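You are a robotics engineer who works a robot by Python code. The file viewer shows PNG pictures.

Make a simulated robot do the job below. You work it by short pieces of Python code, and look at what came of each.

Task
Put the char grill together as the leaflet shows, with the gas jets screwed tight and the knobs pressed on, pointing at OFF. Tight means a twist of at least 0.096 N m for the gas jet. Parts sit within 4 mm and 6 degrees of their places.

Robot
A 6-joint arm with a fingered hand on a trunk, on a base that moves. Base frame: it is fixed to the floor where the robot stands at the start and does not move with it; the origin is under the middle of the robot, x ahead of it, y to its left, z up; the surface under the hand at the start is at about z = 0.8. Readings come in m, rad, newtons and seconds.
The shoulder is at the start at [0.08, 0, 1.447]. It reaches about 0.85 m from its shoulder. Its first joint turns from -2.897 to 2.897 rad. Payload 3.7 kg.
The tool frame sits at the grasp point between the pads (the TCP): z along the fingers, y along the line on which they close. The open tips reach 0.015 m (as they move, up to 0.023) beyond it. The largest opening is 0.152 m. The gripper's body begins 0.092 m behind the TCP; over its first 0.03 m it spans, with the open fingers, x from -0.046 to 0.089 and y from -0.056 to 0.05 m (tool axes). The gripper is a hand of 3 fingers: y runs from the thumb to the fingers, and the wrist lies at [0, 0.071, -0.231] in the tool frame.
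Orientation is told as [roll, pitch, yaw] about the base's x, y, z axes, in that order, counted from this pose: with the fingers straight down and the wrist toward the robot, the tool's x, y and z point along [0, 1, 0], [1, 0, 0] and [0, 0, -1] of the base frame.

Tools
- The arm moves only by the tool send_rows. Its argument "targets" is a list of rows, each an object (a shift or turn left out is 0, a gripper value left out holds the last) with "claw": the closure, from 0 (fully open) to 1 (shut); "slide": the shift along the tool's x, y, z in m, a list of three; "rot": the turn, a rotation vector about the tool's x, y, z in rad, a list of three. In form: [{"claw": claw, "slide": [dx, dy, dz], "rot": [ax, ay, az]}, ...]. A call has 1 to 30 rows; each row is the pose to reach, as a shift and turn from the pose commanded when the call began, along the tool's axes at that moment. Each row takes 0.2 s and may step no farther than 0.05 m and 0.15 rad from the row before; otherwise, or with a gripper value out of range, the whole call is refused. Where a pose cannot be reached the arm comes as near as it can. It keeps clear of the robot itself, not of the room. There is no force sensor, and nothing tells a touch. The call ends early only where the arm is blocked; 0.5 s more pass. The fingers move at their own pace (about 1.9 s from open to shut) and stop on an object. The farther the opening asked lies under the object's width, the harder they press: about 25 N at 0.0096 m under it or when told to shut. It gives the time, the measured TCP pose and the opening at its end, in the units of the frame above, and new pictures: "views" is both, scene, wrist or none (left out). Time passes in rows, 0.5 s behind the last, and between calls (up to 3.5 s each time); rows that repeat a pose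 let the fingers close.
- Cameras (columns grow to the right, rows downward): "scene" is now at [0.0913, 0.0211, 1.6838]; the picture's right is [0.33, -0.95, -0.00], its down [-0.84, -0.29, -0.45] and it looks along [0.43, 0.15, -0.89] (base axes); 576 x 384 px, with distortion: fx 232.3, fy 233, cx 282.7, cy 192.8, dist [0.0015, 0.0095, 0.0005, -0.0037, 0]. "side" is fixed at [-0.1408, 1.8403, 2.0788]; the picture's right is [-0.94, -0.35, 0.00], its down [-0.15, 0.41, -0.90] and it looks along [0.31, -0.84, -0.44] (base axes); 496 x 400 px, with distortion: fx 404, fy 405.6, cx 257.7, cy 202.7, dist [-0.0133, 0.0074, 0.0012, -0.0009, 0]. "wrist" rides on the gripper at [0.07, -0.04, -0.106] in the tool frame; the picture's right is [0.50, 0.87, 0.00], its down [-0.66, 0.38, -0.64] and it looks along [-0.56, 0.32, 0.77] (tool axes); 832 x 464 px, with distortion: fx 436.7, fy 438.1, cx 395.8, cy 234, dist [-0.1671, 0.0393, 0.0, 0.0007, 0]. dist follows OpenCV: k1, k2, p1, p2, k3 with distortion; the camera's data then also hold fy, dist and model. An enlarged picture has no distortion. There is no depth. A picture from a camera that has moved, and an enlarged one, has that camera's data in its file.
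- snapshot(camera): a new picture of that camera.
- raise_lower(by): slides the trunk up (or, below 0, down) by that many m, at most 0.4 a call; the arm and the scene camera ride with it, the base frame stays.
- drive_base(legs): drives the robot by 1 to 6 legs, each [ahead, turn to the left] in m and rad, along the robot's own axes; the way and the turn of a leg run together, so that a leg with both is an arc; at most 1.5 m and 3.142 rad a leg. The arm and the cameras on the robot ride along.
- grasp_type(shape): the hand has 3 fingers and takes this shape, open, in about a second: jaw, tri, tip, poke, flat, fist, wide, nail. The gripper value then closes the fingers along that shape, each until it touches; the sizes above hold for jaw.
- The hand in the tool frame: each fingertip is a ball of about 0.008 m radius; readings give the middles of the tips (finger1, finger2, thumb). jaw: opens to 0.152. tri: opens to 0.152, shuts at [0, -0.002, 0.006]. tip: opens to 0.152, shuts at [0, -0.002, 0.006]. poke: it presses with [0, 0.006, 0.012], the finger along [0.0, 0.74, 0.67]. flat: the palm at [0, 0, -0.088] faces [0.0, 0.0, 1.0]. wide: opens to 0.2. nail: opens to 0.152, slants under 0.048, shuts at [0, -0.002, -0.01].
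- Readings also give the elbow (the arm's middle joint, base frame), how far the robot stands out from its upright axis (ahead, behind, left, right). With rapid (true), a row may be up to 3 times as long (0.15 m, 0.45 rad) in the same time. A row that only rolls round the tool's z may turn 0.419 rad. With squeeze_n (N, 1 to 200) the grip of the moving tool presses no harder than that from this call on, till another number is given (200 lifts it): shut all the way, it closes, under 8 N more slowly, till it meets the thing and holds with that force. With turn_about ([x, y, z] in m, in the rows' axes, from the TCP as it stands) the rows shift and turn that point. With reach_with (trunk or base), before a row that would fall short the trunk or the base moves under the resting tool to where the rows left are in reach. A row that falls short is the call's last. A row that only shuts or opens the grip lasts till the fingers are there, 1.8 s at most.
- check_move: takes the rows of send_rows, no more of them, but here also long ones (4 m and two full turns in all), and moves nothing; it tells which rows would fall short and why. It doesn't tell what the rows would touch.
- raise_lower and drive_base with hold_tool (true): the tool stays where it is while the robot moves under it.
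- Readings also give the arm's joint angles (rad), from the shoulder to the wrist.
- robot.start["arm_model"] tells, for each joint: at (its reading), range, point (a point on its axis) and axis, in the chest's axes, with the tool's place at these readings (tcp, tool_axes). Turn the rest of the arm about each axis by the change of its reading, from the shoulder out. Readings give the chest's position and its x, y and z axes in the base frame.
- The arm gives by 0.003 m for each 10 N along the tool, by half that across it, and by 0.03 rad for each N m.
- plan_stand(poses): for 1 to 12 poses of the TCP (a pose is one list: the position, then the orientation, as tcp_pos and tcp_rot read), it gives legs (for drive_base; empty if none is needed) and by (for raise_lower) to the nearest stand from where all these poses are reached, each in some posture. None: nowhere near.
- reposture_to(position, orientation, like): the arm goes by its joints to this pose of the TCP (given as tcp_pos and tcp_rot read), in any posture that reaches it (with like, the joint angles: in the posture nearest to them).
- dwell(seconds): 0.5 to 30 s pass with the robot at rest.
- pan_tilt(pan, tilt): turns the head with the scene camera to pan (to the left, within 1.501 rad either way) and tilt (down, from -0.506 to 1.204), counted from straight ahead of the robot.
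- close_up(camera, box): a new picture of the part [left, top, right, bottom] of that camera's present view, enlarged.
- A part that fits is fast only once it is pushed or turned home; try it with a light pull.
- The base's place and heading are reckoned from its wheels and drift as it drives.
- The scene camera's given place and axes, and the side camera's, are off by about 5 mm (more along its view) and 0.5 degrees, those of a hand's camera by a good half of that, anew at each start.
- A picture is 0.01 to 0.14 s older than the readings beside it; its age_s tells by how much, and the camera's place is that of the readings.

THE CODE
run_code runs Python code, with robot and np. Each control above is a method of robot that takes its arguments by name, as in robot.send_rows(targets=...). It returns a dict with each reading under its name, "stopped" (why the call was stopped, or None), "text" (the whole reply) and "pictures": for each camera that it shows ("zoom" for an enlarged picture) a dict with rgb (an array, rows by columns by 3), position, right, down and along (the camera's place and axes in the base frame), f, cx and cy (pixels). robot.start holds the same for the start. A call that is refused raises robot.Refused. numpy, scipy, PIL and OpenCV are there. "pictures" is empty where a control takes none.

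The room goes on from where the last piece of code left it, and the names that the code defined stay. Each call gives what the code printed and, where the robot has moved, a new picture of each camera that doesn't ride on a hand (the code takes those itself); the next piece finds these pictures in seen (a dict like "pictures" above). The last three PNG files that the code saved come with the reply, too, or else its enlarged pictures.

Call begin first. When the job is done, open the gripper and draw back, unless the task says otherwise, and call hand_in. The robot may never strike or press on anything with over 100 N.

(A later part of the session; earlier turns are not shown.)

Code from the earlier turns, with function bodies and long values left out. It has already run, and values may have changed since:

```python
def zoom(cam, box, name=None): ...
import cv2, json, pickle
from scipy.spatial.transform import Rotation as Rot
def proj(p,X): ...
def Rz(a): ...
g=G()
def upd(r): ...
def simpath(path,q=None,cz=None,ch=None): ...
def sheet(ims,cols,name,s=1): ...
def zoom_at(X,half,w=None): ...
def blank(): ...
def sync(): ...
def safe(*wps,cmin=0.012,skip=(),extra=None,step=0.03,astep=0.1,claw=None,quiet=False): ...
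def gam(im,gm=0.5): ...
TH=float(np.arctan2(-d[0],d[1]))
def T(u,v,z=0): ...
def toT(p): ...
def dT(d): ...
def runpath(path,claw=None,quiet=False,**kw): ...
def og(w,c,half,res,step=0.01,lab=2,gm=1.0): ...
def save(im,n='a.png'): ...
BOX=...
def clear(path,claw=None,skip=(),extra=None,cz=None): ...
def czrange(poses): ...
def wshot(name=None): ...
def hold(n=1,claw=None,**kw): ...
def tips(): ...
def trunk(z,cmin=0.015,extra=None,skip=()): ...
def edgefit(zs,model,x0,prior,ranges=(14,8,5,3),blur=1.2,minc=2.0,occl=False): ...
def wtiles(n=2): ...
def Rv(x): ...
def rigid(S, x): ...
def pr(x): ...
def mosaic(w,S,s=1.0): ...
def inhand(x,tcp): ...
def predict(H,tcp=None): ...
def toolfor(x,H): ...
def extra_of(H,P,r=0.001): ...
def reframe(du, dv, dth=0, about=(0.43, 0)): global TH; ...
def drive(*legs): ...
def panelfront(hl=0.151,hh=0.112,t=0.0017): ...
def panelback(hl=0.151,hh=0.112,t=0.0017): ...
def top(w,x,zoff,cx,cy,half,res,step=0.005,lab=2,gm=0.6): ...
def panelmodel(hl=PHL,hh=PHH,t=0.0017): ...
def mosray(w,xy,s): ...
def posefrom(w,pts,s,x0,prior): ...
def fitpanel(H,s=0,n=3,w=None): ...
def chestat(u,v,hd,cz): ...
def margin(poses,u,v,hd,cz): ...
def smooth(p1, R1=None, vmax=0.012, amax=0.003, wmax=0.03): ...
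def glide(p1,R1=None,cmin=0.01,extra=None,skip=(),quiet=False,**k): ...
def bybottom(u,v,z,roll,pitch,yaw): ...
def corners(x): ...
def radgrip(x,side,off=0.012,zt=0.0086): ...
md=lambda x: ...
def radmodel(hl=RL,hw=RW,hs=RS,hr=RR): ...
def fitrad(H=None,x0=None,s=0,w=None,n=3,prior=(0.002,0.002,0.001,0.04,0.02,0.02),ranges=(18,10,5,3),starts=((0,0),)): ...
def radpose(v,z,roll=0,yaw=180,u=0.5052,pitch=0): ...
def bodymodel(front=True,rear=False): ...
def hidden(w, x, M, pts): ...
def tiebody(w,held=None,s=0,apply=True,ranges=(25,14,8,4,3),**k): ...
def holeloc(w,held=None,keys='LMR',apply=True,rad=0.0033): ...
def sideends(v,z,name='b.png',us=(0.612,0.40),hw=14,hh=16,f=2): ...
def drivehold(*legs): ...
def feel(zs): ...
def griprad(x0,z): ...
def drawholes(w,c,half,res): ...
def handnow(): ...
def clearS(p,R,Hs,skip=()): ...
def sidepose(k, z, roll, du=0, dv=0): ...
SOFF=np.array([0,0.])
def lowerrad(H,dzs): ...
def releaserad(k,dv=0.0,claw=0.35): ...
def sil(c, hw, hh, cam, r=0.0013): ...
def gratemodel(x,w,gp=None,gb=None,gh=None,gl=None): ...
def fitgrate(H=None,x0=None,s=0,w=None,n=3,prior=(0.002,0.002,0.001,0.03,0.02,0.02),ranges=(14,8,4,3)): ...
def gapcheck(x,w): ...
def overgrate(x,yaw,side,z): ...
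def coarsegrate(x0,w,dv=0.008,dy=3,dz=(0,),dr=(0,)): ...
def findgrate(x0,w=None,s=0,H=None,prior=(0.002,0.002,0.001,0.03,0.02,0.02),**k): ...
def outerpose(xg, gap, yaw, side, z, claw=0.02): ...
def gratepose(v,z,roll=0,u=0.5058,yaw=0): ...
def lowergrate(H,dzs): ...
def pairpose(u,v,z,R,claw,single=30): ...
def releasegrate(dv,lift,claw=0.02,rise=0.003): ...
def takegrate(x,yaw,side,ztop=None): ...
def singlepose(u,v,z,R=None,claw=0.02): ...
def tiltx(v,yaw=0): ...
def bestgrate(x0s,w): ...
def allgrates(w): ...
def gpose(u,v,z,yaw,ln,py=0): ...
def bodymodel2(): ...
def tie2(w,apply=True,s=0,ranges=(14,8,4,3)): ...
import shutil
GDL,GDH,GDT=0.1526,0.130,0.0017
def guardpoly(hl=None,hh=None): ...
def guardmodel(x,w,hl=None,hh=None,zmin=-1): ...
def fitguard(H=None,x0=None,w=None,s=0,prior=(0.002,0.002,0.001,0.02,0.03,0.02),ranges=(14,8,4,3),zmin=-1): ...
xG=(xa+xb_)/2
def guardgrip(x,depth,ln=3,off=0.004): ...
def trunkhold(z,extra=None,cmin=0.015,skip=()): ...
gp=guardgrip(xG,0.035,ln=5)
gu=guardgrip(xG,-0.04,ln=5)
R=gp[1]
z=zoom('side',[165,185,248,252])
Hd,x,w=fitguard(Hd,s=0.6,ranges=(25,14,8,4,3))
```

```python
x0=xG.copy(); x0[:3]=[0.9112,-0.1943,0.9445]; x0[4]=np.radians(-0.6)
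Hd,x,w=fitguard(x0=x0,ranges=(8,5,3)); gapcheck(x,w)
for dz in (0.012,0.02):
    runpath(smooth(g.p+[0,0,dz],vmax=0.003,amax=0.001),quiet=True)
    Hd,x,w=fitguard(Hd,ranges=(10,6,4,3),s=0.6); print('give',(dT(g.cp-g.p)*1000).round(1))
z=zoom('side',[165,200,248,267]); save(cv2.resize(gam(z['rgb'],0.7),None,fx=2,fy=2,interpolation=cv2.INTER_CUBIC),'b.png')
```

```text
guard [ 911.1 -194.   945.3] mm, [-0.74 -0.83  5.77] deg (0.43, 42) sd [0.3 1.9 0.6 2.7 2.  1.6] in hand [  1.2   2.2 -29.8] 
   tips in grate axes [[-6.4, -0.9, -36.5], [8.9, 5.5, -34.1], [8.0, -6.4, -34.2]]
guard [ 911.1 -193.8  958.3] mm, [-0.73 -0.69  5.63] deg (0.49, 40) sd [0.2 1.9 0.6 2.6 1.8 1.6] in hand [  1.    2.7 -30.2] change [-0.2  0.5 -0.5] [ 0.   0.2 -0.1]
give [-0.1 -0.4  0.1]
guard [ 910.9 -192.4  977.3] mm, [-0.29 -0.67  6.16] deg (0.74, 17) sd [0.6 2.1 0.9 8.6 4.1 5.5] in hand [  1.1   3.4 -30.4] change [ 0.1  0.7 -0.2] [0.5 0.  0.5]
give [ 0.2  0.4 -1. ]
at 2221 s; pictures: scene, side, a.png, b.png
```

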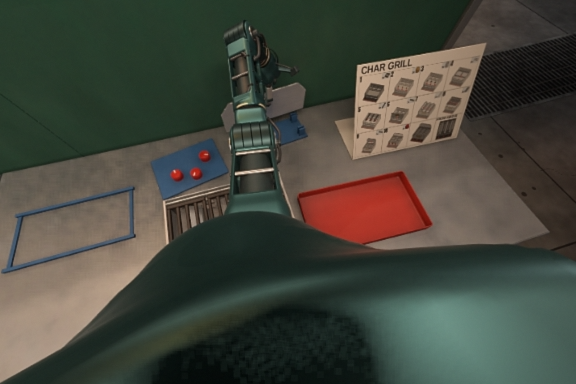

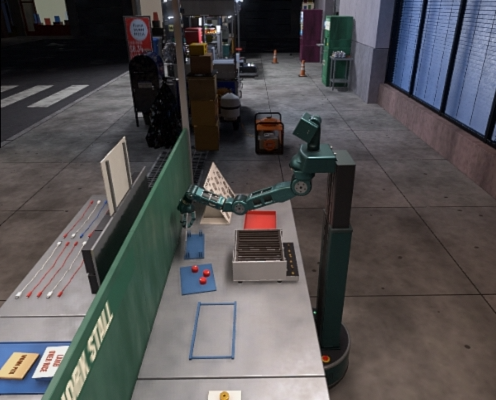

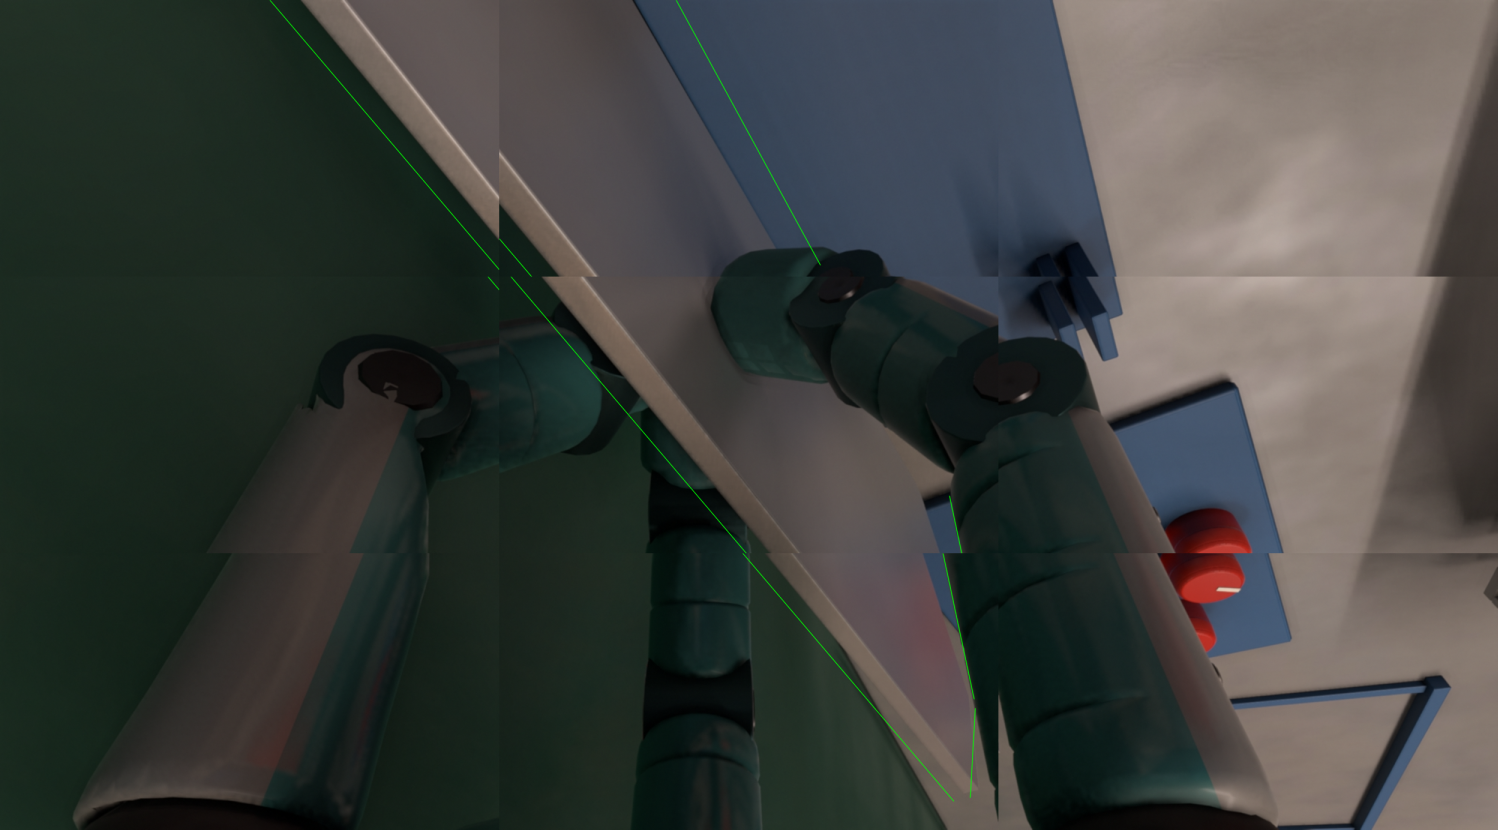

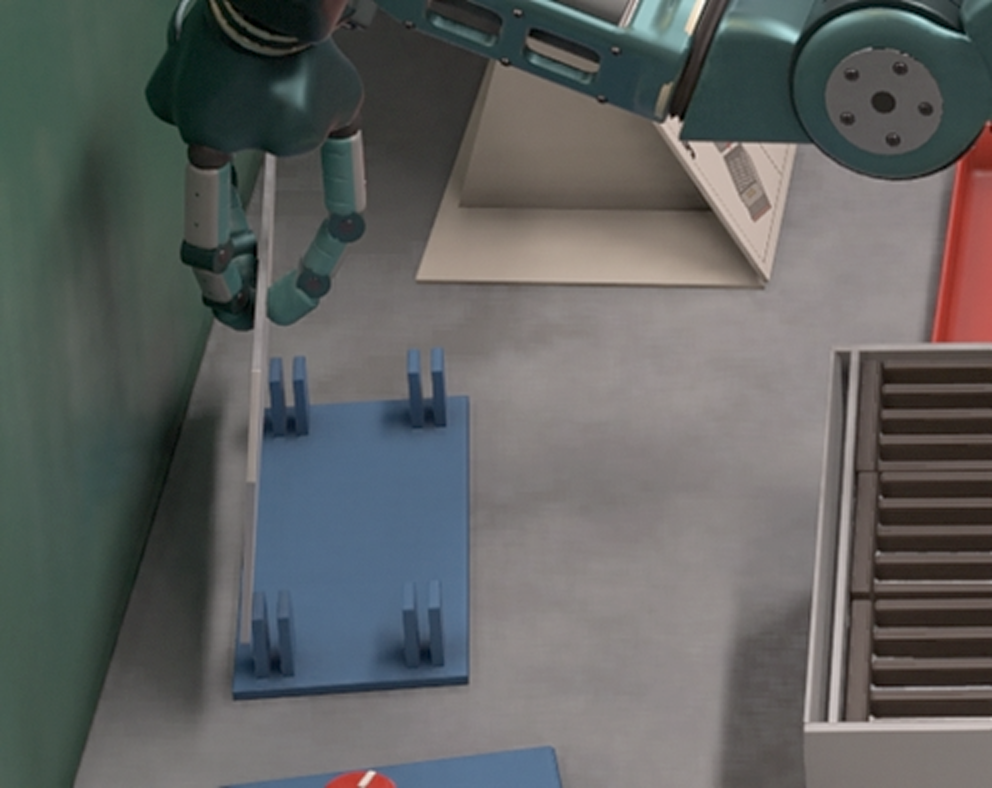

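```python
def findguard(H,w=None,s=0,dps=(0,-1.5,1.5,-3,3),drs=(0,),zmin=-1,ranges=(10,6,4,3)):
    w=wtiles(3) if w is None else w; x0=predict(H,w['tcp']); best=None; piv=np.array([0,0,-0.035]); P=x0[:3]+Rv(x0[3:6])@piv
    for dp in dps:
      for dr in drs:
        x=x0.copy(); x[4]+=np.radians(dp); x[3]+=np.radians(dr); x[:3]=P-Rv(x[3:6])@piv; S=guardmodel(x,w,zmin=zmin)
        x,q=edgefit(w['tiles'],lambda x:rigid(S,x),x,(0.001,0.001,0.001,0.015,0.03,0.02),ranges=ranges,occl=True); sc=q[1]-15*q[0]
        if best is None or sc>best[0]: best=(sc,x,q,S)
    _,x,q,S=best; H2=inhand(x,w['tcp'])
    print('guard',pr(x),q,'pinch',((H2[0]+H2[1]@piv)*1000).round(1),'change',((H2[0]+H2[1]@piv-H[0]-H[1]@piv)*1000).round(1),np.degrees(Rot.from_matrix(H[1].T@H2[1]).as_rotvec()).round(1))
    if s: mosaic(w,rigid(S,x),s)
    return H2,x,w
x0=predict(Hd,w['tcp']); x0[3]=np.radians(-0.3); x0[5]=np.radians(5.7); x0[1]=-0.1942; Hd=inhand(x0,w['tcp'])
Hd,x,w=findguard(Hd,dps=(-3,-4,-5,-6,-7),s=0.6); g.free=True
GDP=np.array([[0,a,b] for a in np.linspace(-GDL,GDL,13) for b in (-GDH,-0.085,-0.04)]+[[0,a,0] for a in np.linspace(-0.12,0.12,7)])
```

```text
guard [ 908.3 -194.6  976.6] mm, [-0.73 -6.35  6.23] deg (0.23, 41) pinch [4.2 2.4 5. ] change [-0.5 -0.7  0.6] [-0.4 -5.7  0.5]
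at 2221 s; pictures: a.png
```

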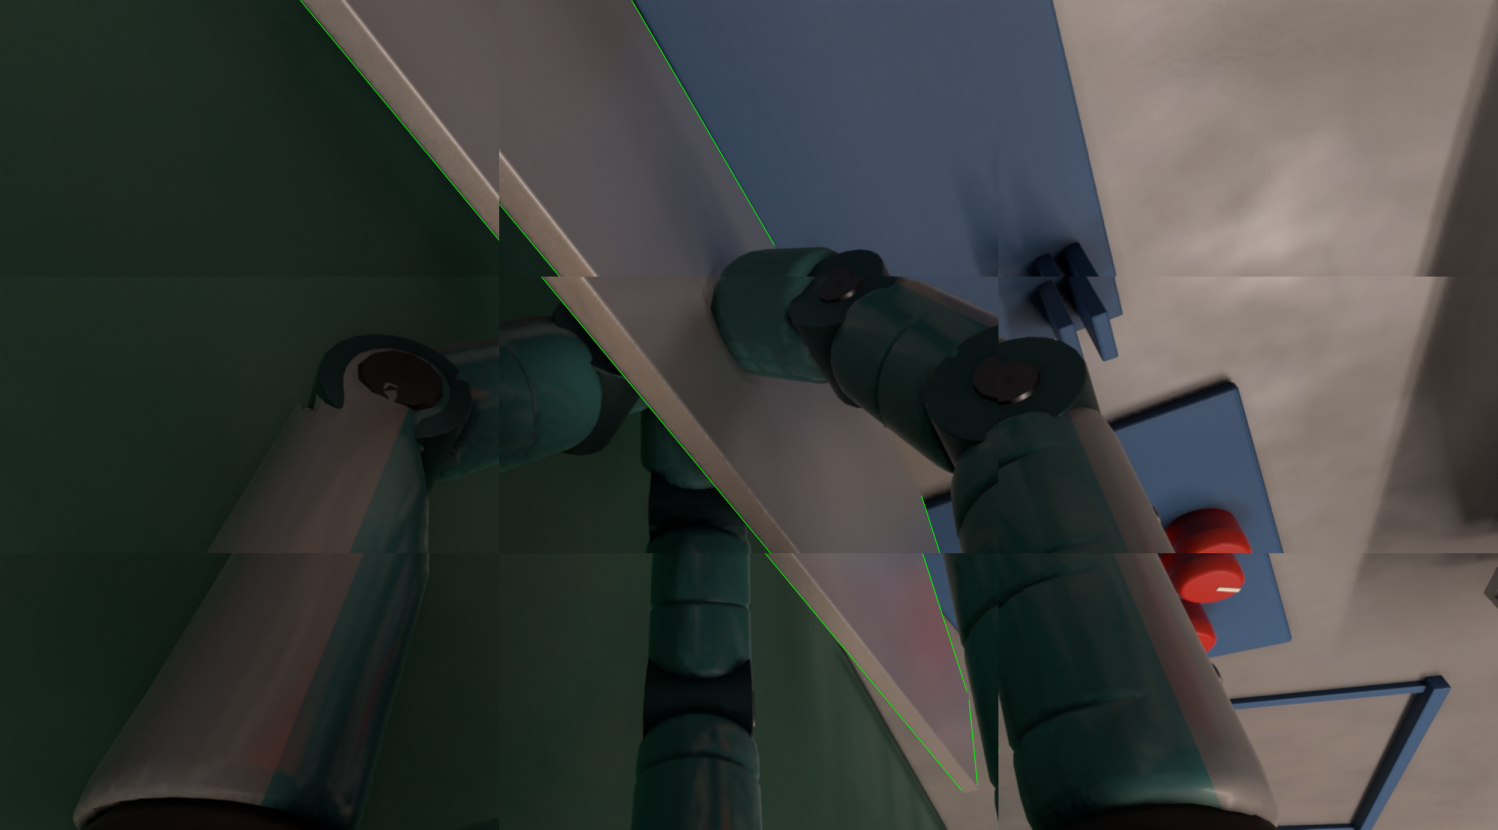

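```python
del BOX['guard']; del BOX['guardL1']
ex=extra_of(Hd,GDP,0.002)
glide(g.p+Rz(TH)@[-0.03,0,0.02],cmin=0.002,extra=ex,vmax=0.005,amax=0.002,quiet=True)
trunk(1.36); 
Hd,x,w=findguard(Hd)
ex=extra_of(Hd,GDP,0.002)
def guardpose(u,v,zb,roll=0,pitch=0,yaw=0):
    x=np.r_[0,0,0,np.radians([roll,pitch,yaw])]; x[:3]=np.array([u,v,zb])+Rv(x[3:6])@[0,0,GDH]; return x
p,R=toolfor(guardpose(0.82,-0.10,0.965),Hd); print(toT(p),czrange([(p,R)]))
for u in (0.08,0.04,0.0,-0.03): print(u,[margin([toolfor(guardpose(0.631,0,z),Hd) for z in (0.897,0.96)],u,-0.052,0,cz)[0] for cz in (1.42,1.45,1.48)])
path=smooth(p,R,vmax=0.01,amax=0.002); print(clear(path,None,(),ex),simpath(path))
blank()
```

```text
chest 1.3578 tcp [ 0.8865 -0.1936  1.0653]
guard [ 878.8 -193.7 1095.1] mm, [-1.   -6.16  5.84] deg (0.02, 41) pinch [4.3 2.5 4.7] change [ 0.2  0.1 -0.3] [-0.3  0.1 -0.3]
[ 0.8251 -0.1001  1.0646] [(1.29, 0.04), (1.3, 0.06), (1.31, 0.08), (1.32, 0.09), (1.33, 0.11), (1.34, 0.13), (1.35, 0.15), (1.36, 0.17), (1.37, 0.19), (1.38, 0.21), (1.39, 0.23), (1.4, 0.25), (1.41, 0.27), (1.42, 0.3), (1.43, 0.32), (1.44, 0.34), (1.45, 0.37), (1.46, 0.39), (1.47, 0.42), (1.48, 0.44)]
0.08 [0.1, 0.17, 0.24]
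0.04 [0.19, 0.26, 0.34]
0.0 [0.31, 0.38, 0.38]
-0.03 [0.3, -1, -1]
(0.0508, 'wall', (0, 0)) {'bad': [], 'marg': 0.163, 'elbowz': 1.157, 'jump': 0.03, 'q': array([-0.  ,  0.84,  0.  ,  1.42, -0.6 , -1.84, -2.38])}
at 2226 s; pictures: scene, side, a.png
```

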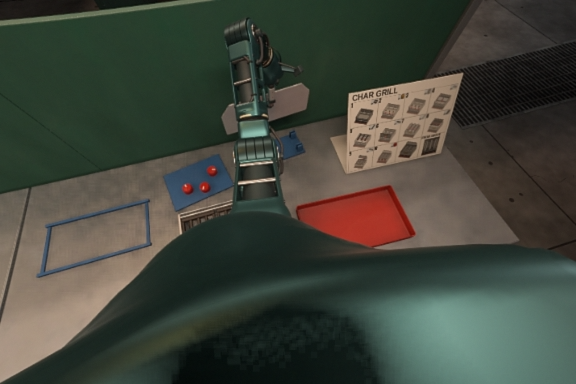

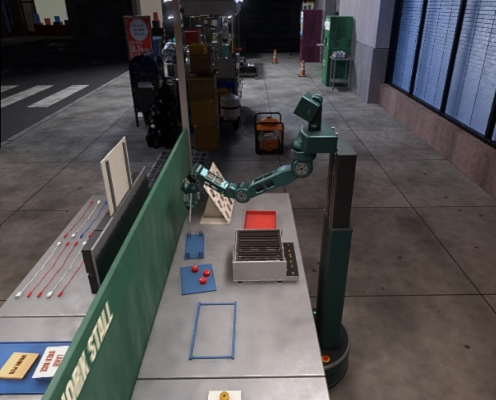

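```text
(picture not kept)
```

```python
runpath(path)
Hd,x,w=findguard(Hd); ex=extra_of(Hd,GDP,0.002)
trunkhold(1.475,extra=ex)
p,R=toolfor(guardpose(0.80,0.0,0.965),Hd); glide(p,R,cmin=0.015,extra=ex,vmax=0.01,amax=0.002)
Hd,x,w=findguard(Hd)
drive([-0.165,0])
Hd,x,w=findguard(Hd,s=0.6)
```

```text
at T [ 0.8243 -0.1004  1.0659] yaw 119.8 d [-0.8 -0.3  1.3] da [ 1. -3. -0.] w 0.0006 cz 1.3578
guard [ 819.1  -99.6 1096.2] mm, [-0.29 -0.91  0.11] deg (0.17, 40) pinch [4.5 2.7 4.2] change [ 0.2  0.2 -0.5] [-0.3 -0.9  0.1]
chest 1.4739 tcp [ 0.8241 -0.1007  1.0655] stopped None
at T [ 0.8051 -0.0006  1.0637] yaw 119.9 d [-0.3 -0.4 -0.3] da [-1. -0.  3.] w 0.0006 cz 1.4738
guard [ 799.4    0.  1094.9] mm, [-0.23 -0.39  0.13] deg (0.02, 41) pinch [4.7 2.7 4. ] change [ 0.1  0.1 -0.2] [-0.3 -0.3  0. ]
base (array([ 0.049 , -0.0524]), np.float64(0.4126001131255371)) stopped None tcp [ 0.6452 -0.0018  1.0617]
guard [ 636.4   -1.3 1100.4] mm, [-1.87 -0.85 -0.6 ] deg (0.18, 39) pinch [ 8.1  3.8 -3.6] change [ 3.5  1.1 -7.6] [-1.7 -0.7 -0.7]
at 2238 s; pictures: scene, side, a.png
```

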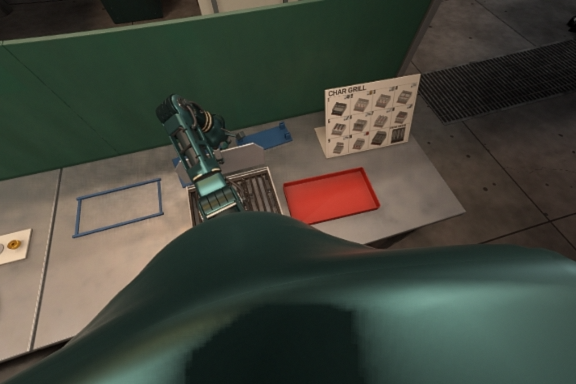

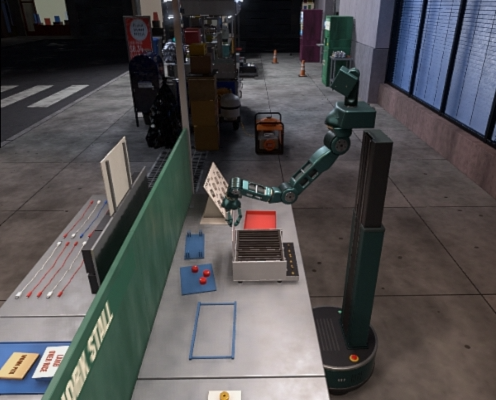

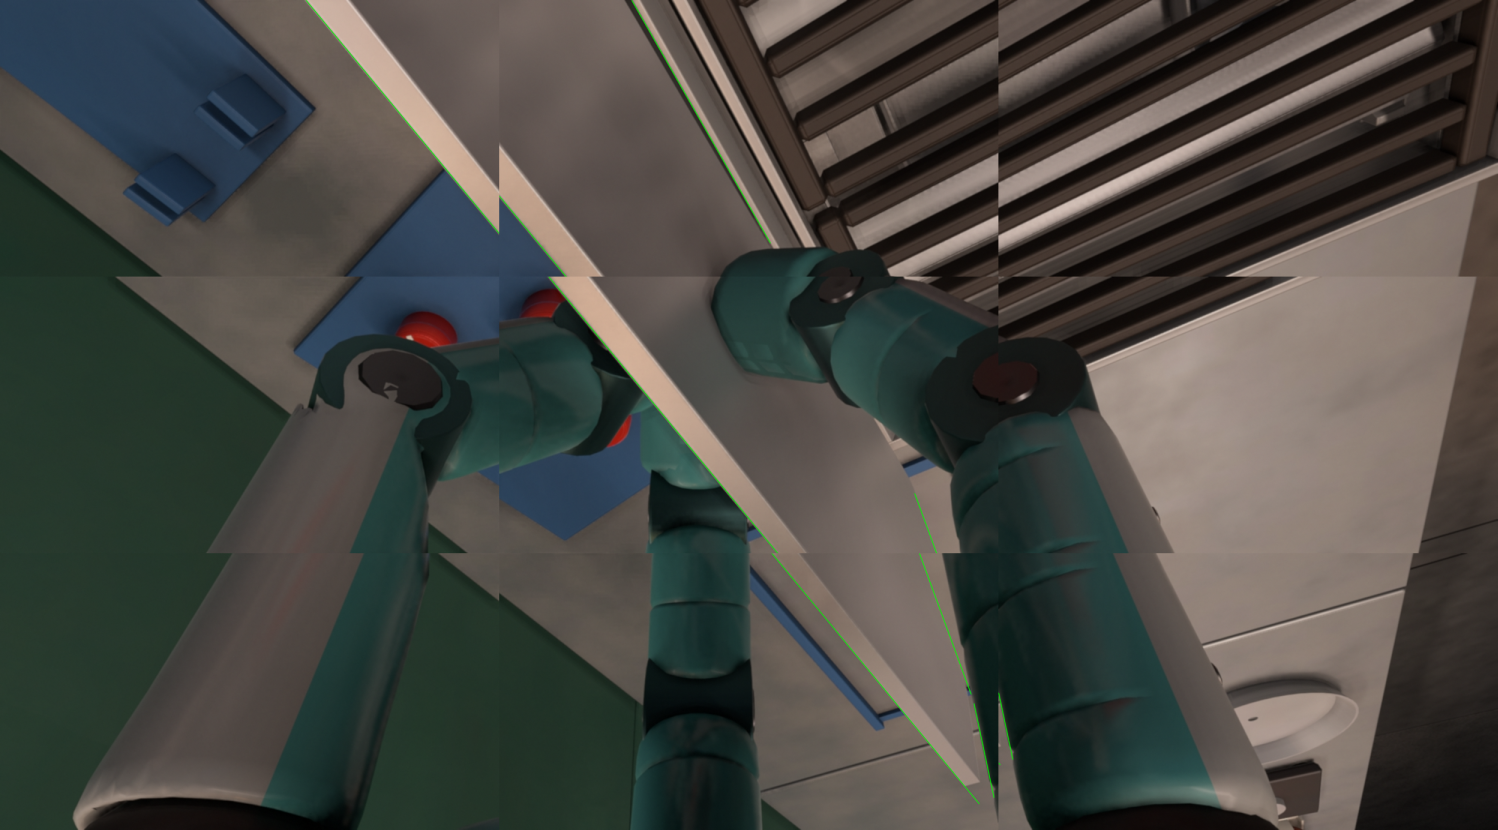

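```python
x0=np.r_[toT(w['tcp'][0])+[-0.0059,0.0002,0.0309],np.radians([-0.23,-0.39,0.13])]; Hd=inhand(x0,w['tcp']); print((Hd[0]+Hd[1]@[0,0,-0.035])*1000)
def findguard(H,w=None,s=0,dps=(0,-1,1),zmin=-1,ranges=(7,5,3),cham=False):
    w=wtiles(3) if w is None else w; x0=predict(H,w['tcp']); best=None; piv=np.array([0,0,-0.035]); P=x0[:3]+Rv(x0[3:6])@piv
    for dp in dps:
        x=x0.copy(); x[4]+=np.radians(dp); x[:3]=P-Rv(x[3:6])@piv; S=guardmodel(x,w,zmin=zmin)
        if not cham: S=[a for a in S if not (a[0][1]>0.121 and a[0][2]>-0.05)]
        S=[(a-piv,b-piv) for a,b in S]; y=np.r_[P,x[3:]]
        y,q=edgefit(w['tiles'],lambda x:rigid(S,x),y,(0.0004,0.0004,0.0004,0.006,0.03,0.015),ranges=ranges,occl=True); sc=q[1]-15*q[0]
        if best is None or sc>best[0]: best=(sc,y,q,S)
    _,y,q,S=best; x=y.copy(); x[:3]=y[:3]-Rv(y[3:6])@piv; H2=inhand(x,w['tcp'])
    print('guard',pr(x),q,'pinch',((H2[0]+H2[1]@piv)*1000).round(1),'change',((H2[0]+H2[1]@piv-H[0]-H[1]@piv)*1000).round(1),np.degrees(Rot.from_matrix(H[1].T@H2[1]).as_rotvec()).round(1))
    print('   bottom corners',(np.array([x[:3]+Rv(x[3:6])@[0,s_*GDL,-GDH] for s_ in (1,-1)])*1000).round(1).tolist())
    if s: mosaic(w,rigid(S,y),s)
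    return H2,x,w
Hd,x,w=findguard(Hd,w=w,s=0.6); shutil.copy('a.png','b.png')
save(og(w,(0.56,0.06,0.937),0.12,0.00016,gm=0.7),'a.png')
```

```text
[4.7947 2.6987 4.311 ]
guard [ 640.    -1.5 1092.4] mm, [-0.19 -0.22  0.15] deg (0.04, 34) pinch [4.7 2.6 4.3] change [-0.1 -0.1 -0.1] [0.  0.2 0. ]
   bottom corners [[640.1, 150.7, 961.9], [640.9, -154.5, 962.9]]
at 2238 s; pictures: b.png, a.png
```

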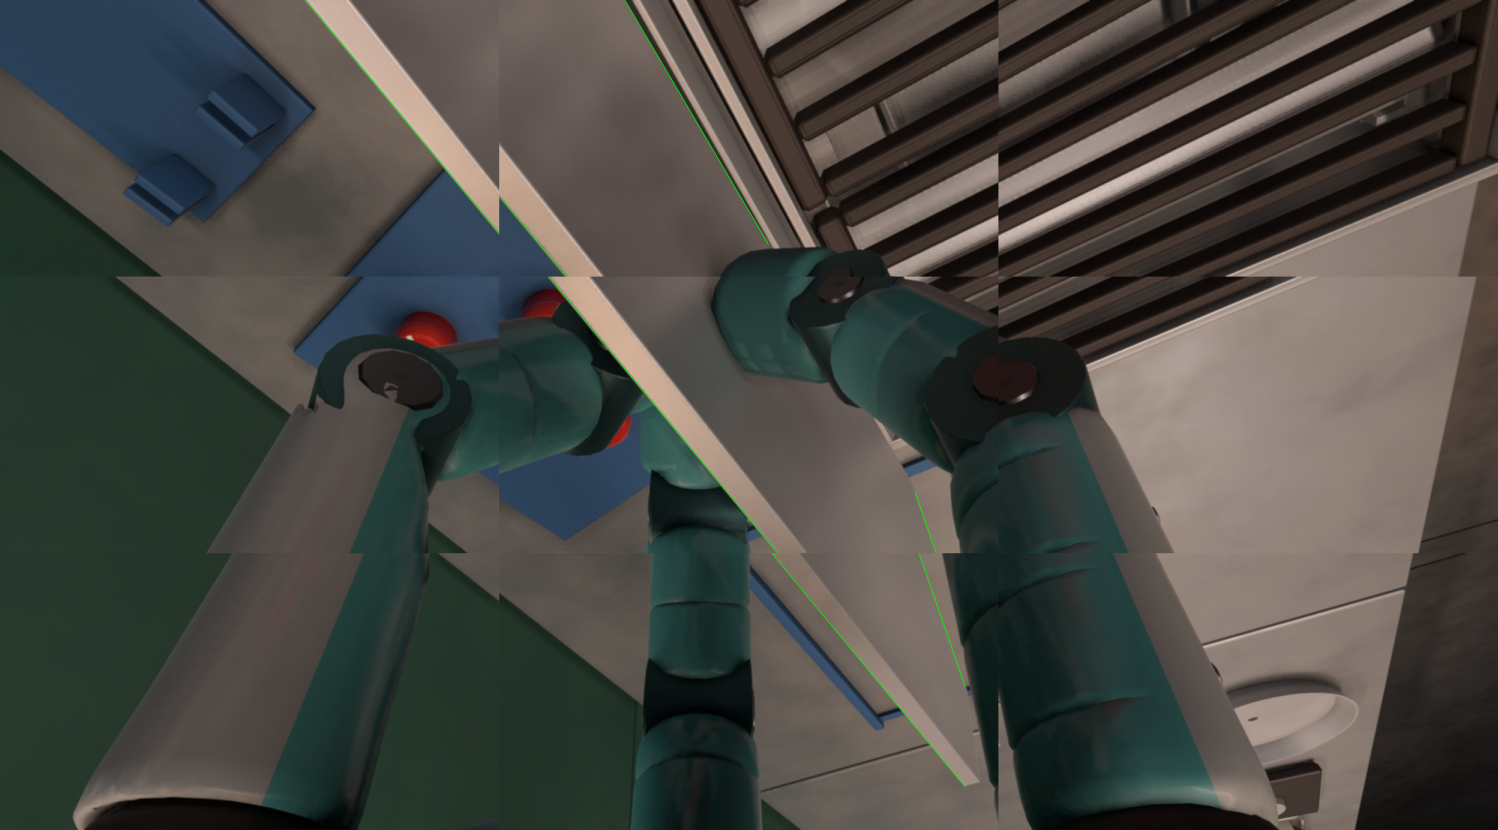

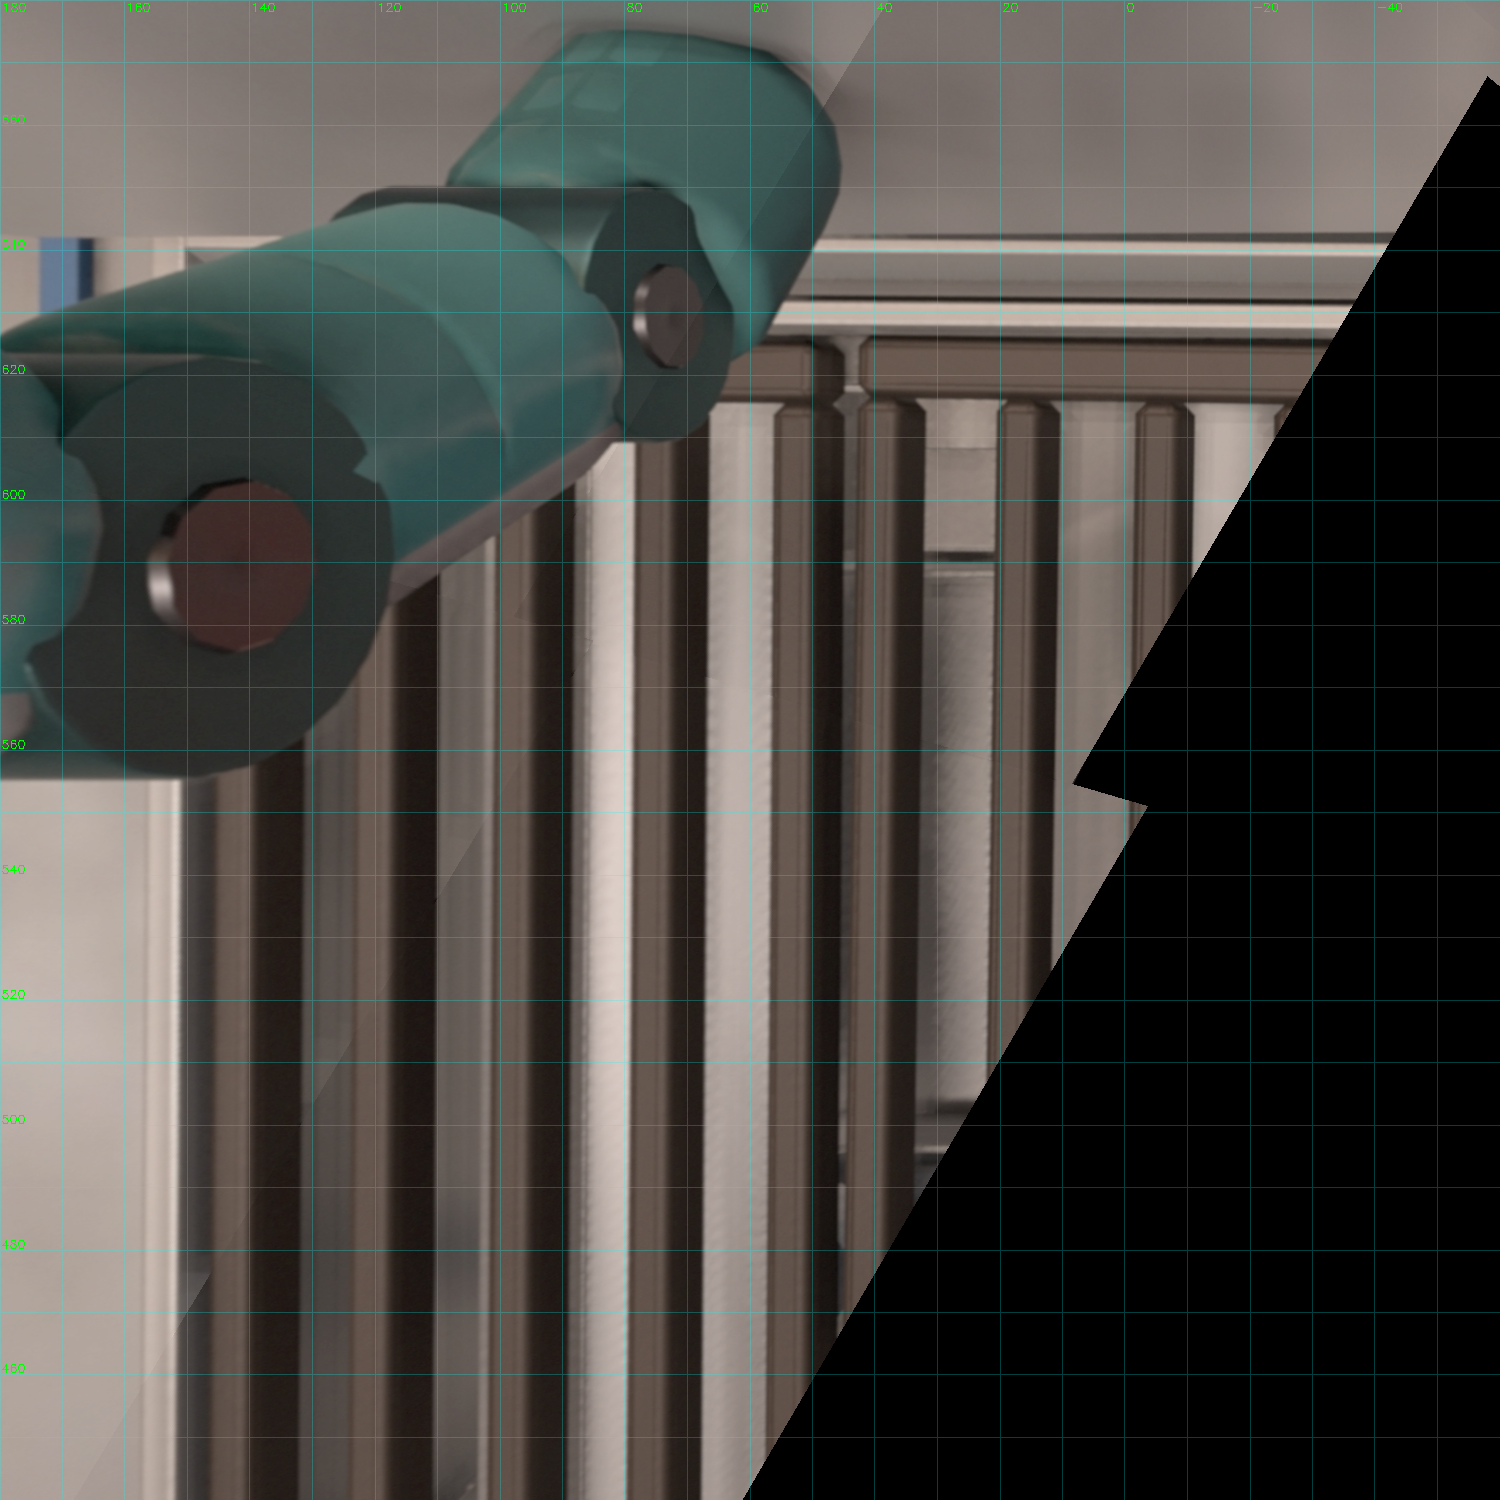

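```python
reframe(0.0029,-0.002,-0.3,about=(0.625,0))
w=wtiles(3); tie2(w,ranges=(8,5,3))
Hd,x,w=findguard(Hd,w=w); ex=extra_of(Hd,GDP,0.002)
p,R=toolfor(guardpose(0.6327,0,0.955),Hd); glide(p,R,cmin=0.004,extra=ex,vmax=0.003,amax=0.001,quiet=True)
p,R=toolfor(guardpose(0.6327,0,0.943),Hd); glide(p,R,cmin=0.002,extra=ex,vmax=0.003,amax=0.001,quiet=True)
Hd,x,w=findguard(Hd)
def sidebox(P,hw,hh,f=4.5):
    sp=robot.snapshot(camera='side')['pictures']['side']; uv=proj(sp,T(*P))[0]+SOFF
    zz=zoom('side',[uv[0]-41,uv[1]-33,uv[0]+41,uv[1]+33]); im=zz['rgb']; Hh,Ww=im.shape[:2]
    return cv2.resize(gam(im[Hh//2-hh*6:Hh//2+hh*6,Ww//2-hw*6:Ww//2+hw*6],0.8),None,fx=f,fy=f,interpolation=cv2.INTER_CUBIC)
def scenebox(P,hw=14,hh=12,f=4.5):
    sp=robot.snapshot(camera='scene')['pictures']['scene']; uv=proj(sp,T(*P))[0]
    zz=zoom('scene',[uv[0]-48,uv[1]-32,uv[0]+48,uv[1]+32]); im=zz['rgb']; Hh,Ww=im.shape[:2]
    return cv2.resize(gam(im[Hh//2-hh*6:Hh//2+hh*6,Ww//2-hw*6:Ww//2+hw*6],0.8),None,fx=f,fy=f,interpolation=cv2.INTER_CUBIC)
def guardviews():
    a=sidebox((0.632,0.153,0.94),14,12); b=sidebox((0.632,-0.153,0.94),14,12); c=scenebox((0.632,-0.153,0.94))
    w=wshot(); z=zoom_at(T(0.632,0.153,0.94),0.02,w); d=cv2.resize(gam(z['rgb'],0.7),(756,648),interpolation=cv2.INTER_CUBIC)
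    sheet([a,b,d,c],2,'b.png')
guardviews()
```

```text
body [499.8  -0.4 900. ] mm, [-0.    0.02 -0.21] deg (0.08, 68) sd [0.1 0.6 0.6 1.  1.1 1.3]
guard [ 637.3    1.4 1092.4] mm, [-0.19 -0.24  0.66] deg (0.05, 35) pinch [4.7 2.6 4.3] change [-0. -0.  0.] [ 0. -0.  0.]
   bottom corners [[636.1, 153.6, 961.9], [639.6, -151.6, 962.9]]
guard [ 631.8    0.2 1073.7] mm, [ 0.02 -0.23  0.12] deg (0.12, 34) pinch [4.6 2.7 4.2] change [-0.   0.  -0.1] [ 0.1 -0.1 -0. ]
   bottom corners [[632.0, 152.9, 943.8], [632.6, -152.3, 943.7]]
at 2242 s; pictures: scene, side, b.png
```

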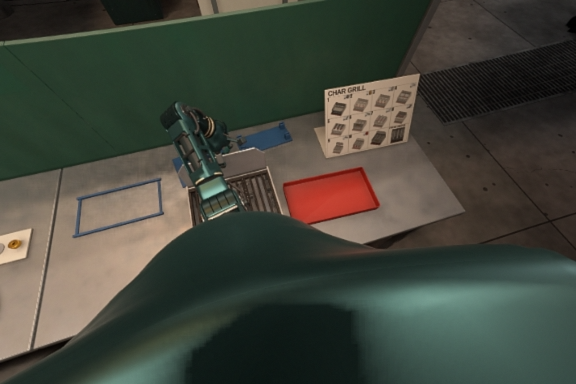

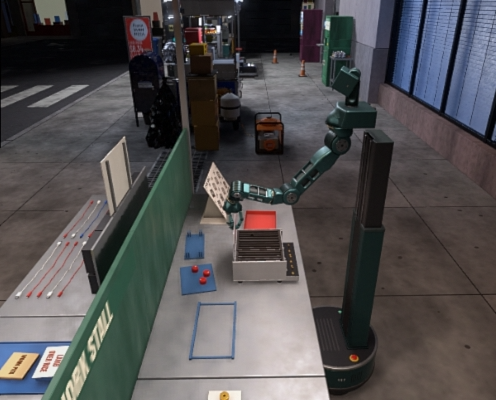

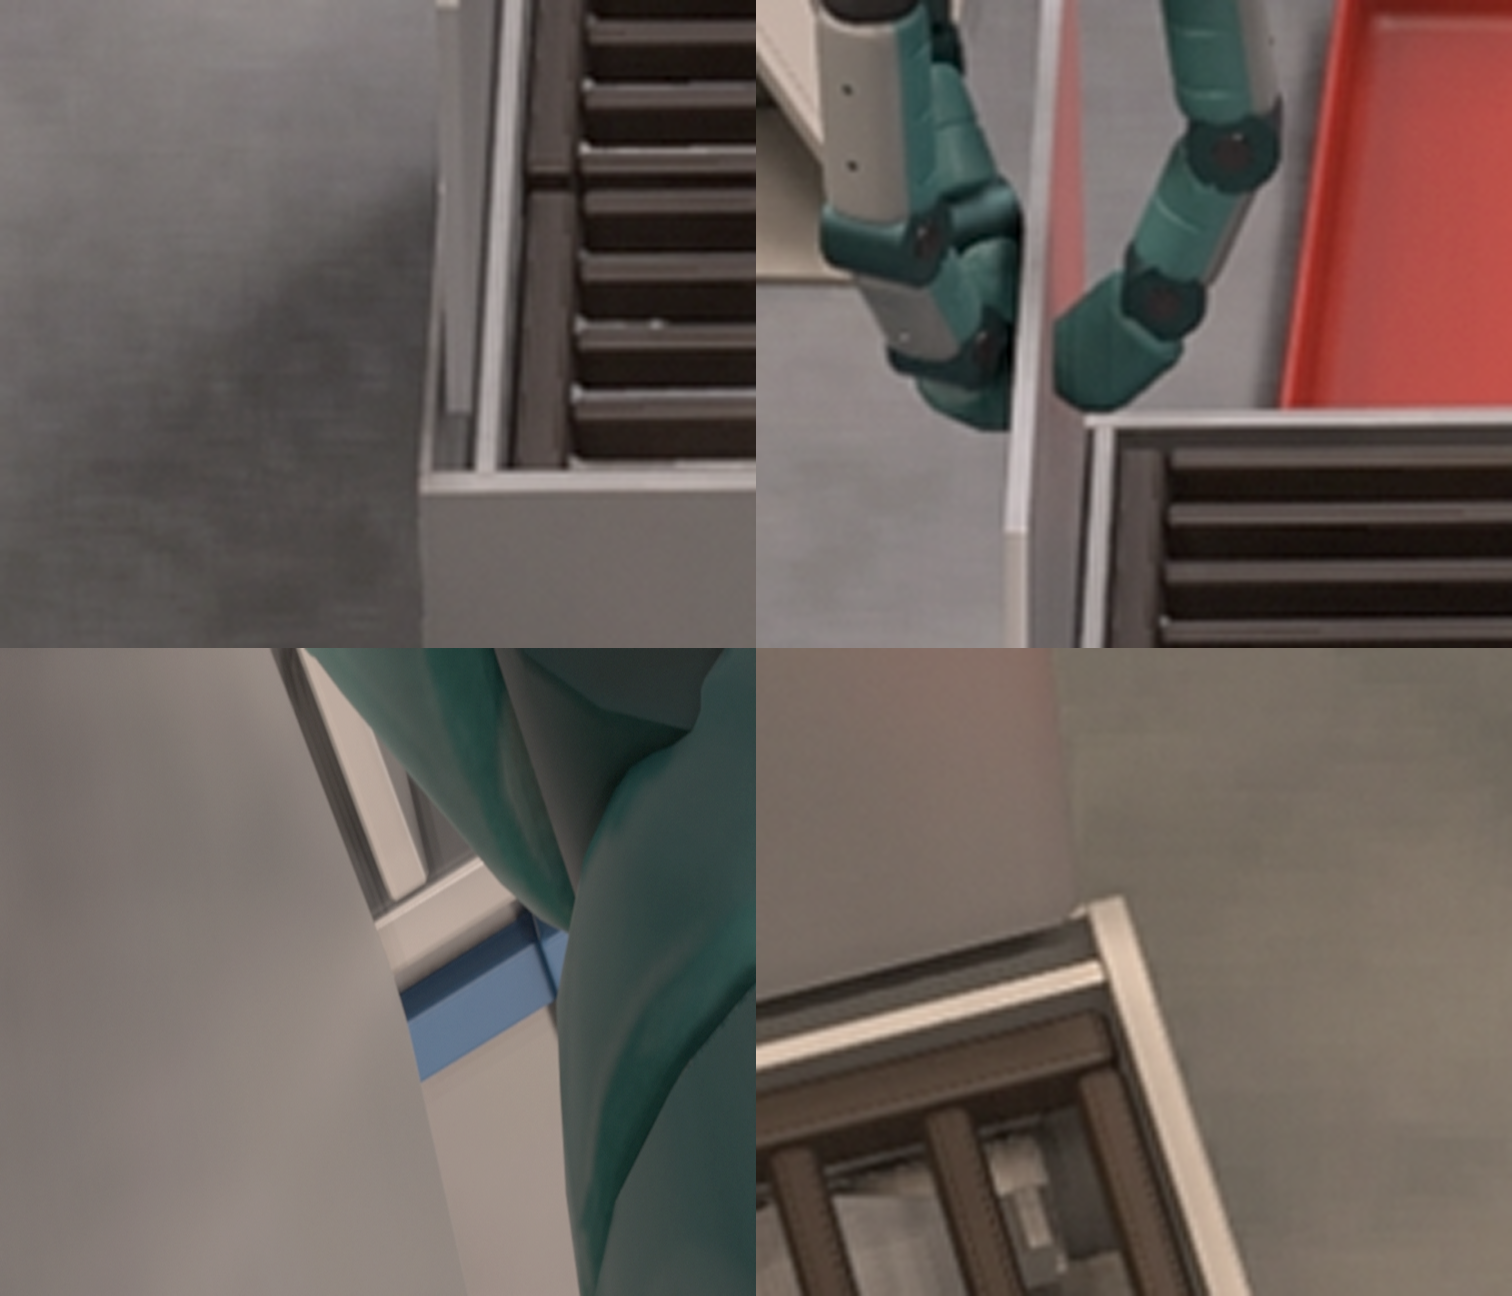

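```python
runpath(smooth(g.p+Rz(TH)@[0.0005,-0.0005,-0.004],vmax=0.002,amax=0.001),quiet=True)
Hd,x,w=findguard(Hd); g.free=False
for dz in (0.003,0.003):
    runpath(smooth(g.p+[0,0,-dz],vmax=0.0015,amax=0.001),quiet=True)
    H1,x,w=findguard(Hd,zmin=-0.125); print('give',(dT(g.cp-g.p)*1000).round(1))
    if g.cp[2]-g.p[2]>0.002: break
guardviews()
```

```text
guard [ 631.9    0.2 1070. ] mm, [-0.48  0.19 -0.07] deg (0.09, 34) pinch [4.9 2.8 4.3] change [0.2 0.1 0.1] [-0.5  0.5 -0.2]
   bottom corners [[631.7, 151.7, 938.7], [631.3, -153.5, 941.2]]
guard [ 630.4   -0.  1067.9] mm, [-0.42  0.31  0.03] deg (0.34, 27) pinch [4.8 2.8 4.2] change [-0.1 -0.  -0.1] [ 0.1 -0.1  0.1]
   bottom corners [[629.7, 151.7, 936.8], [629.9, -153.5, 939.0]]
give [-1.6 -0.1  0.8]
guard [ 631.7    0.1 1063.8] mm, [-0.43  0.44  0.06] deg (0.08, 26) pinch [4.8 2.8 4.2] change [-0. -0. -0.] [-0.  -0.1  0. ]
   bottom corners [[630.5, 151.7, 932.7], [630.9, -153.4, 935.0]]
give [-0.4  0.  -0.2]
at 2245 s; pictures: scene, side, b.png
```

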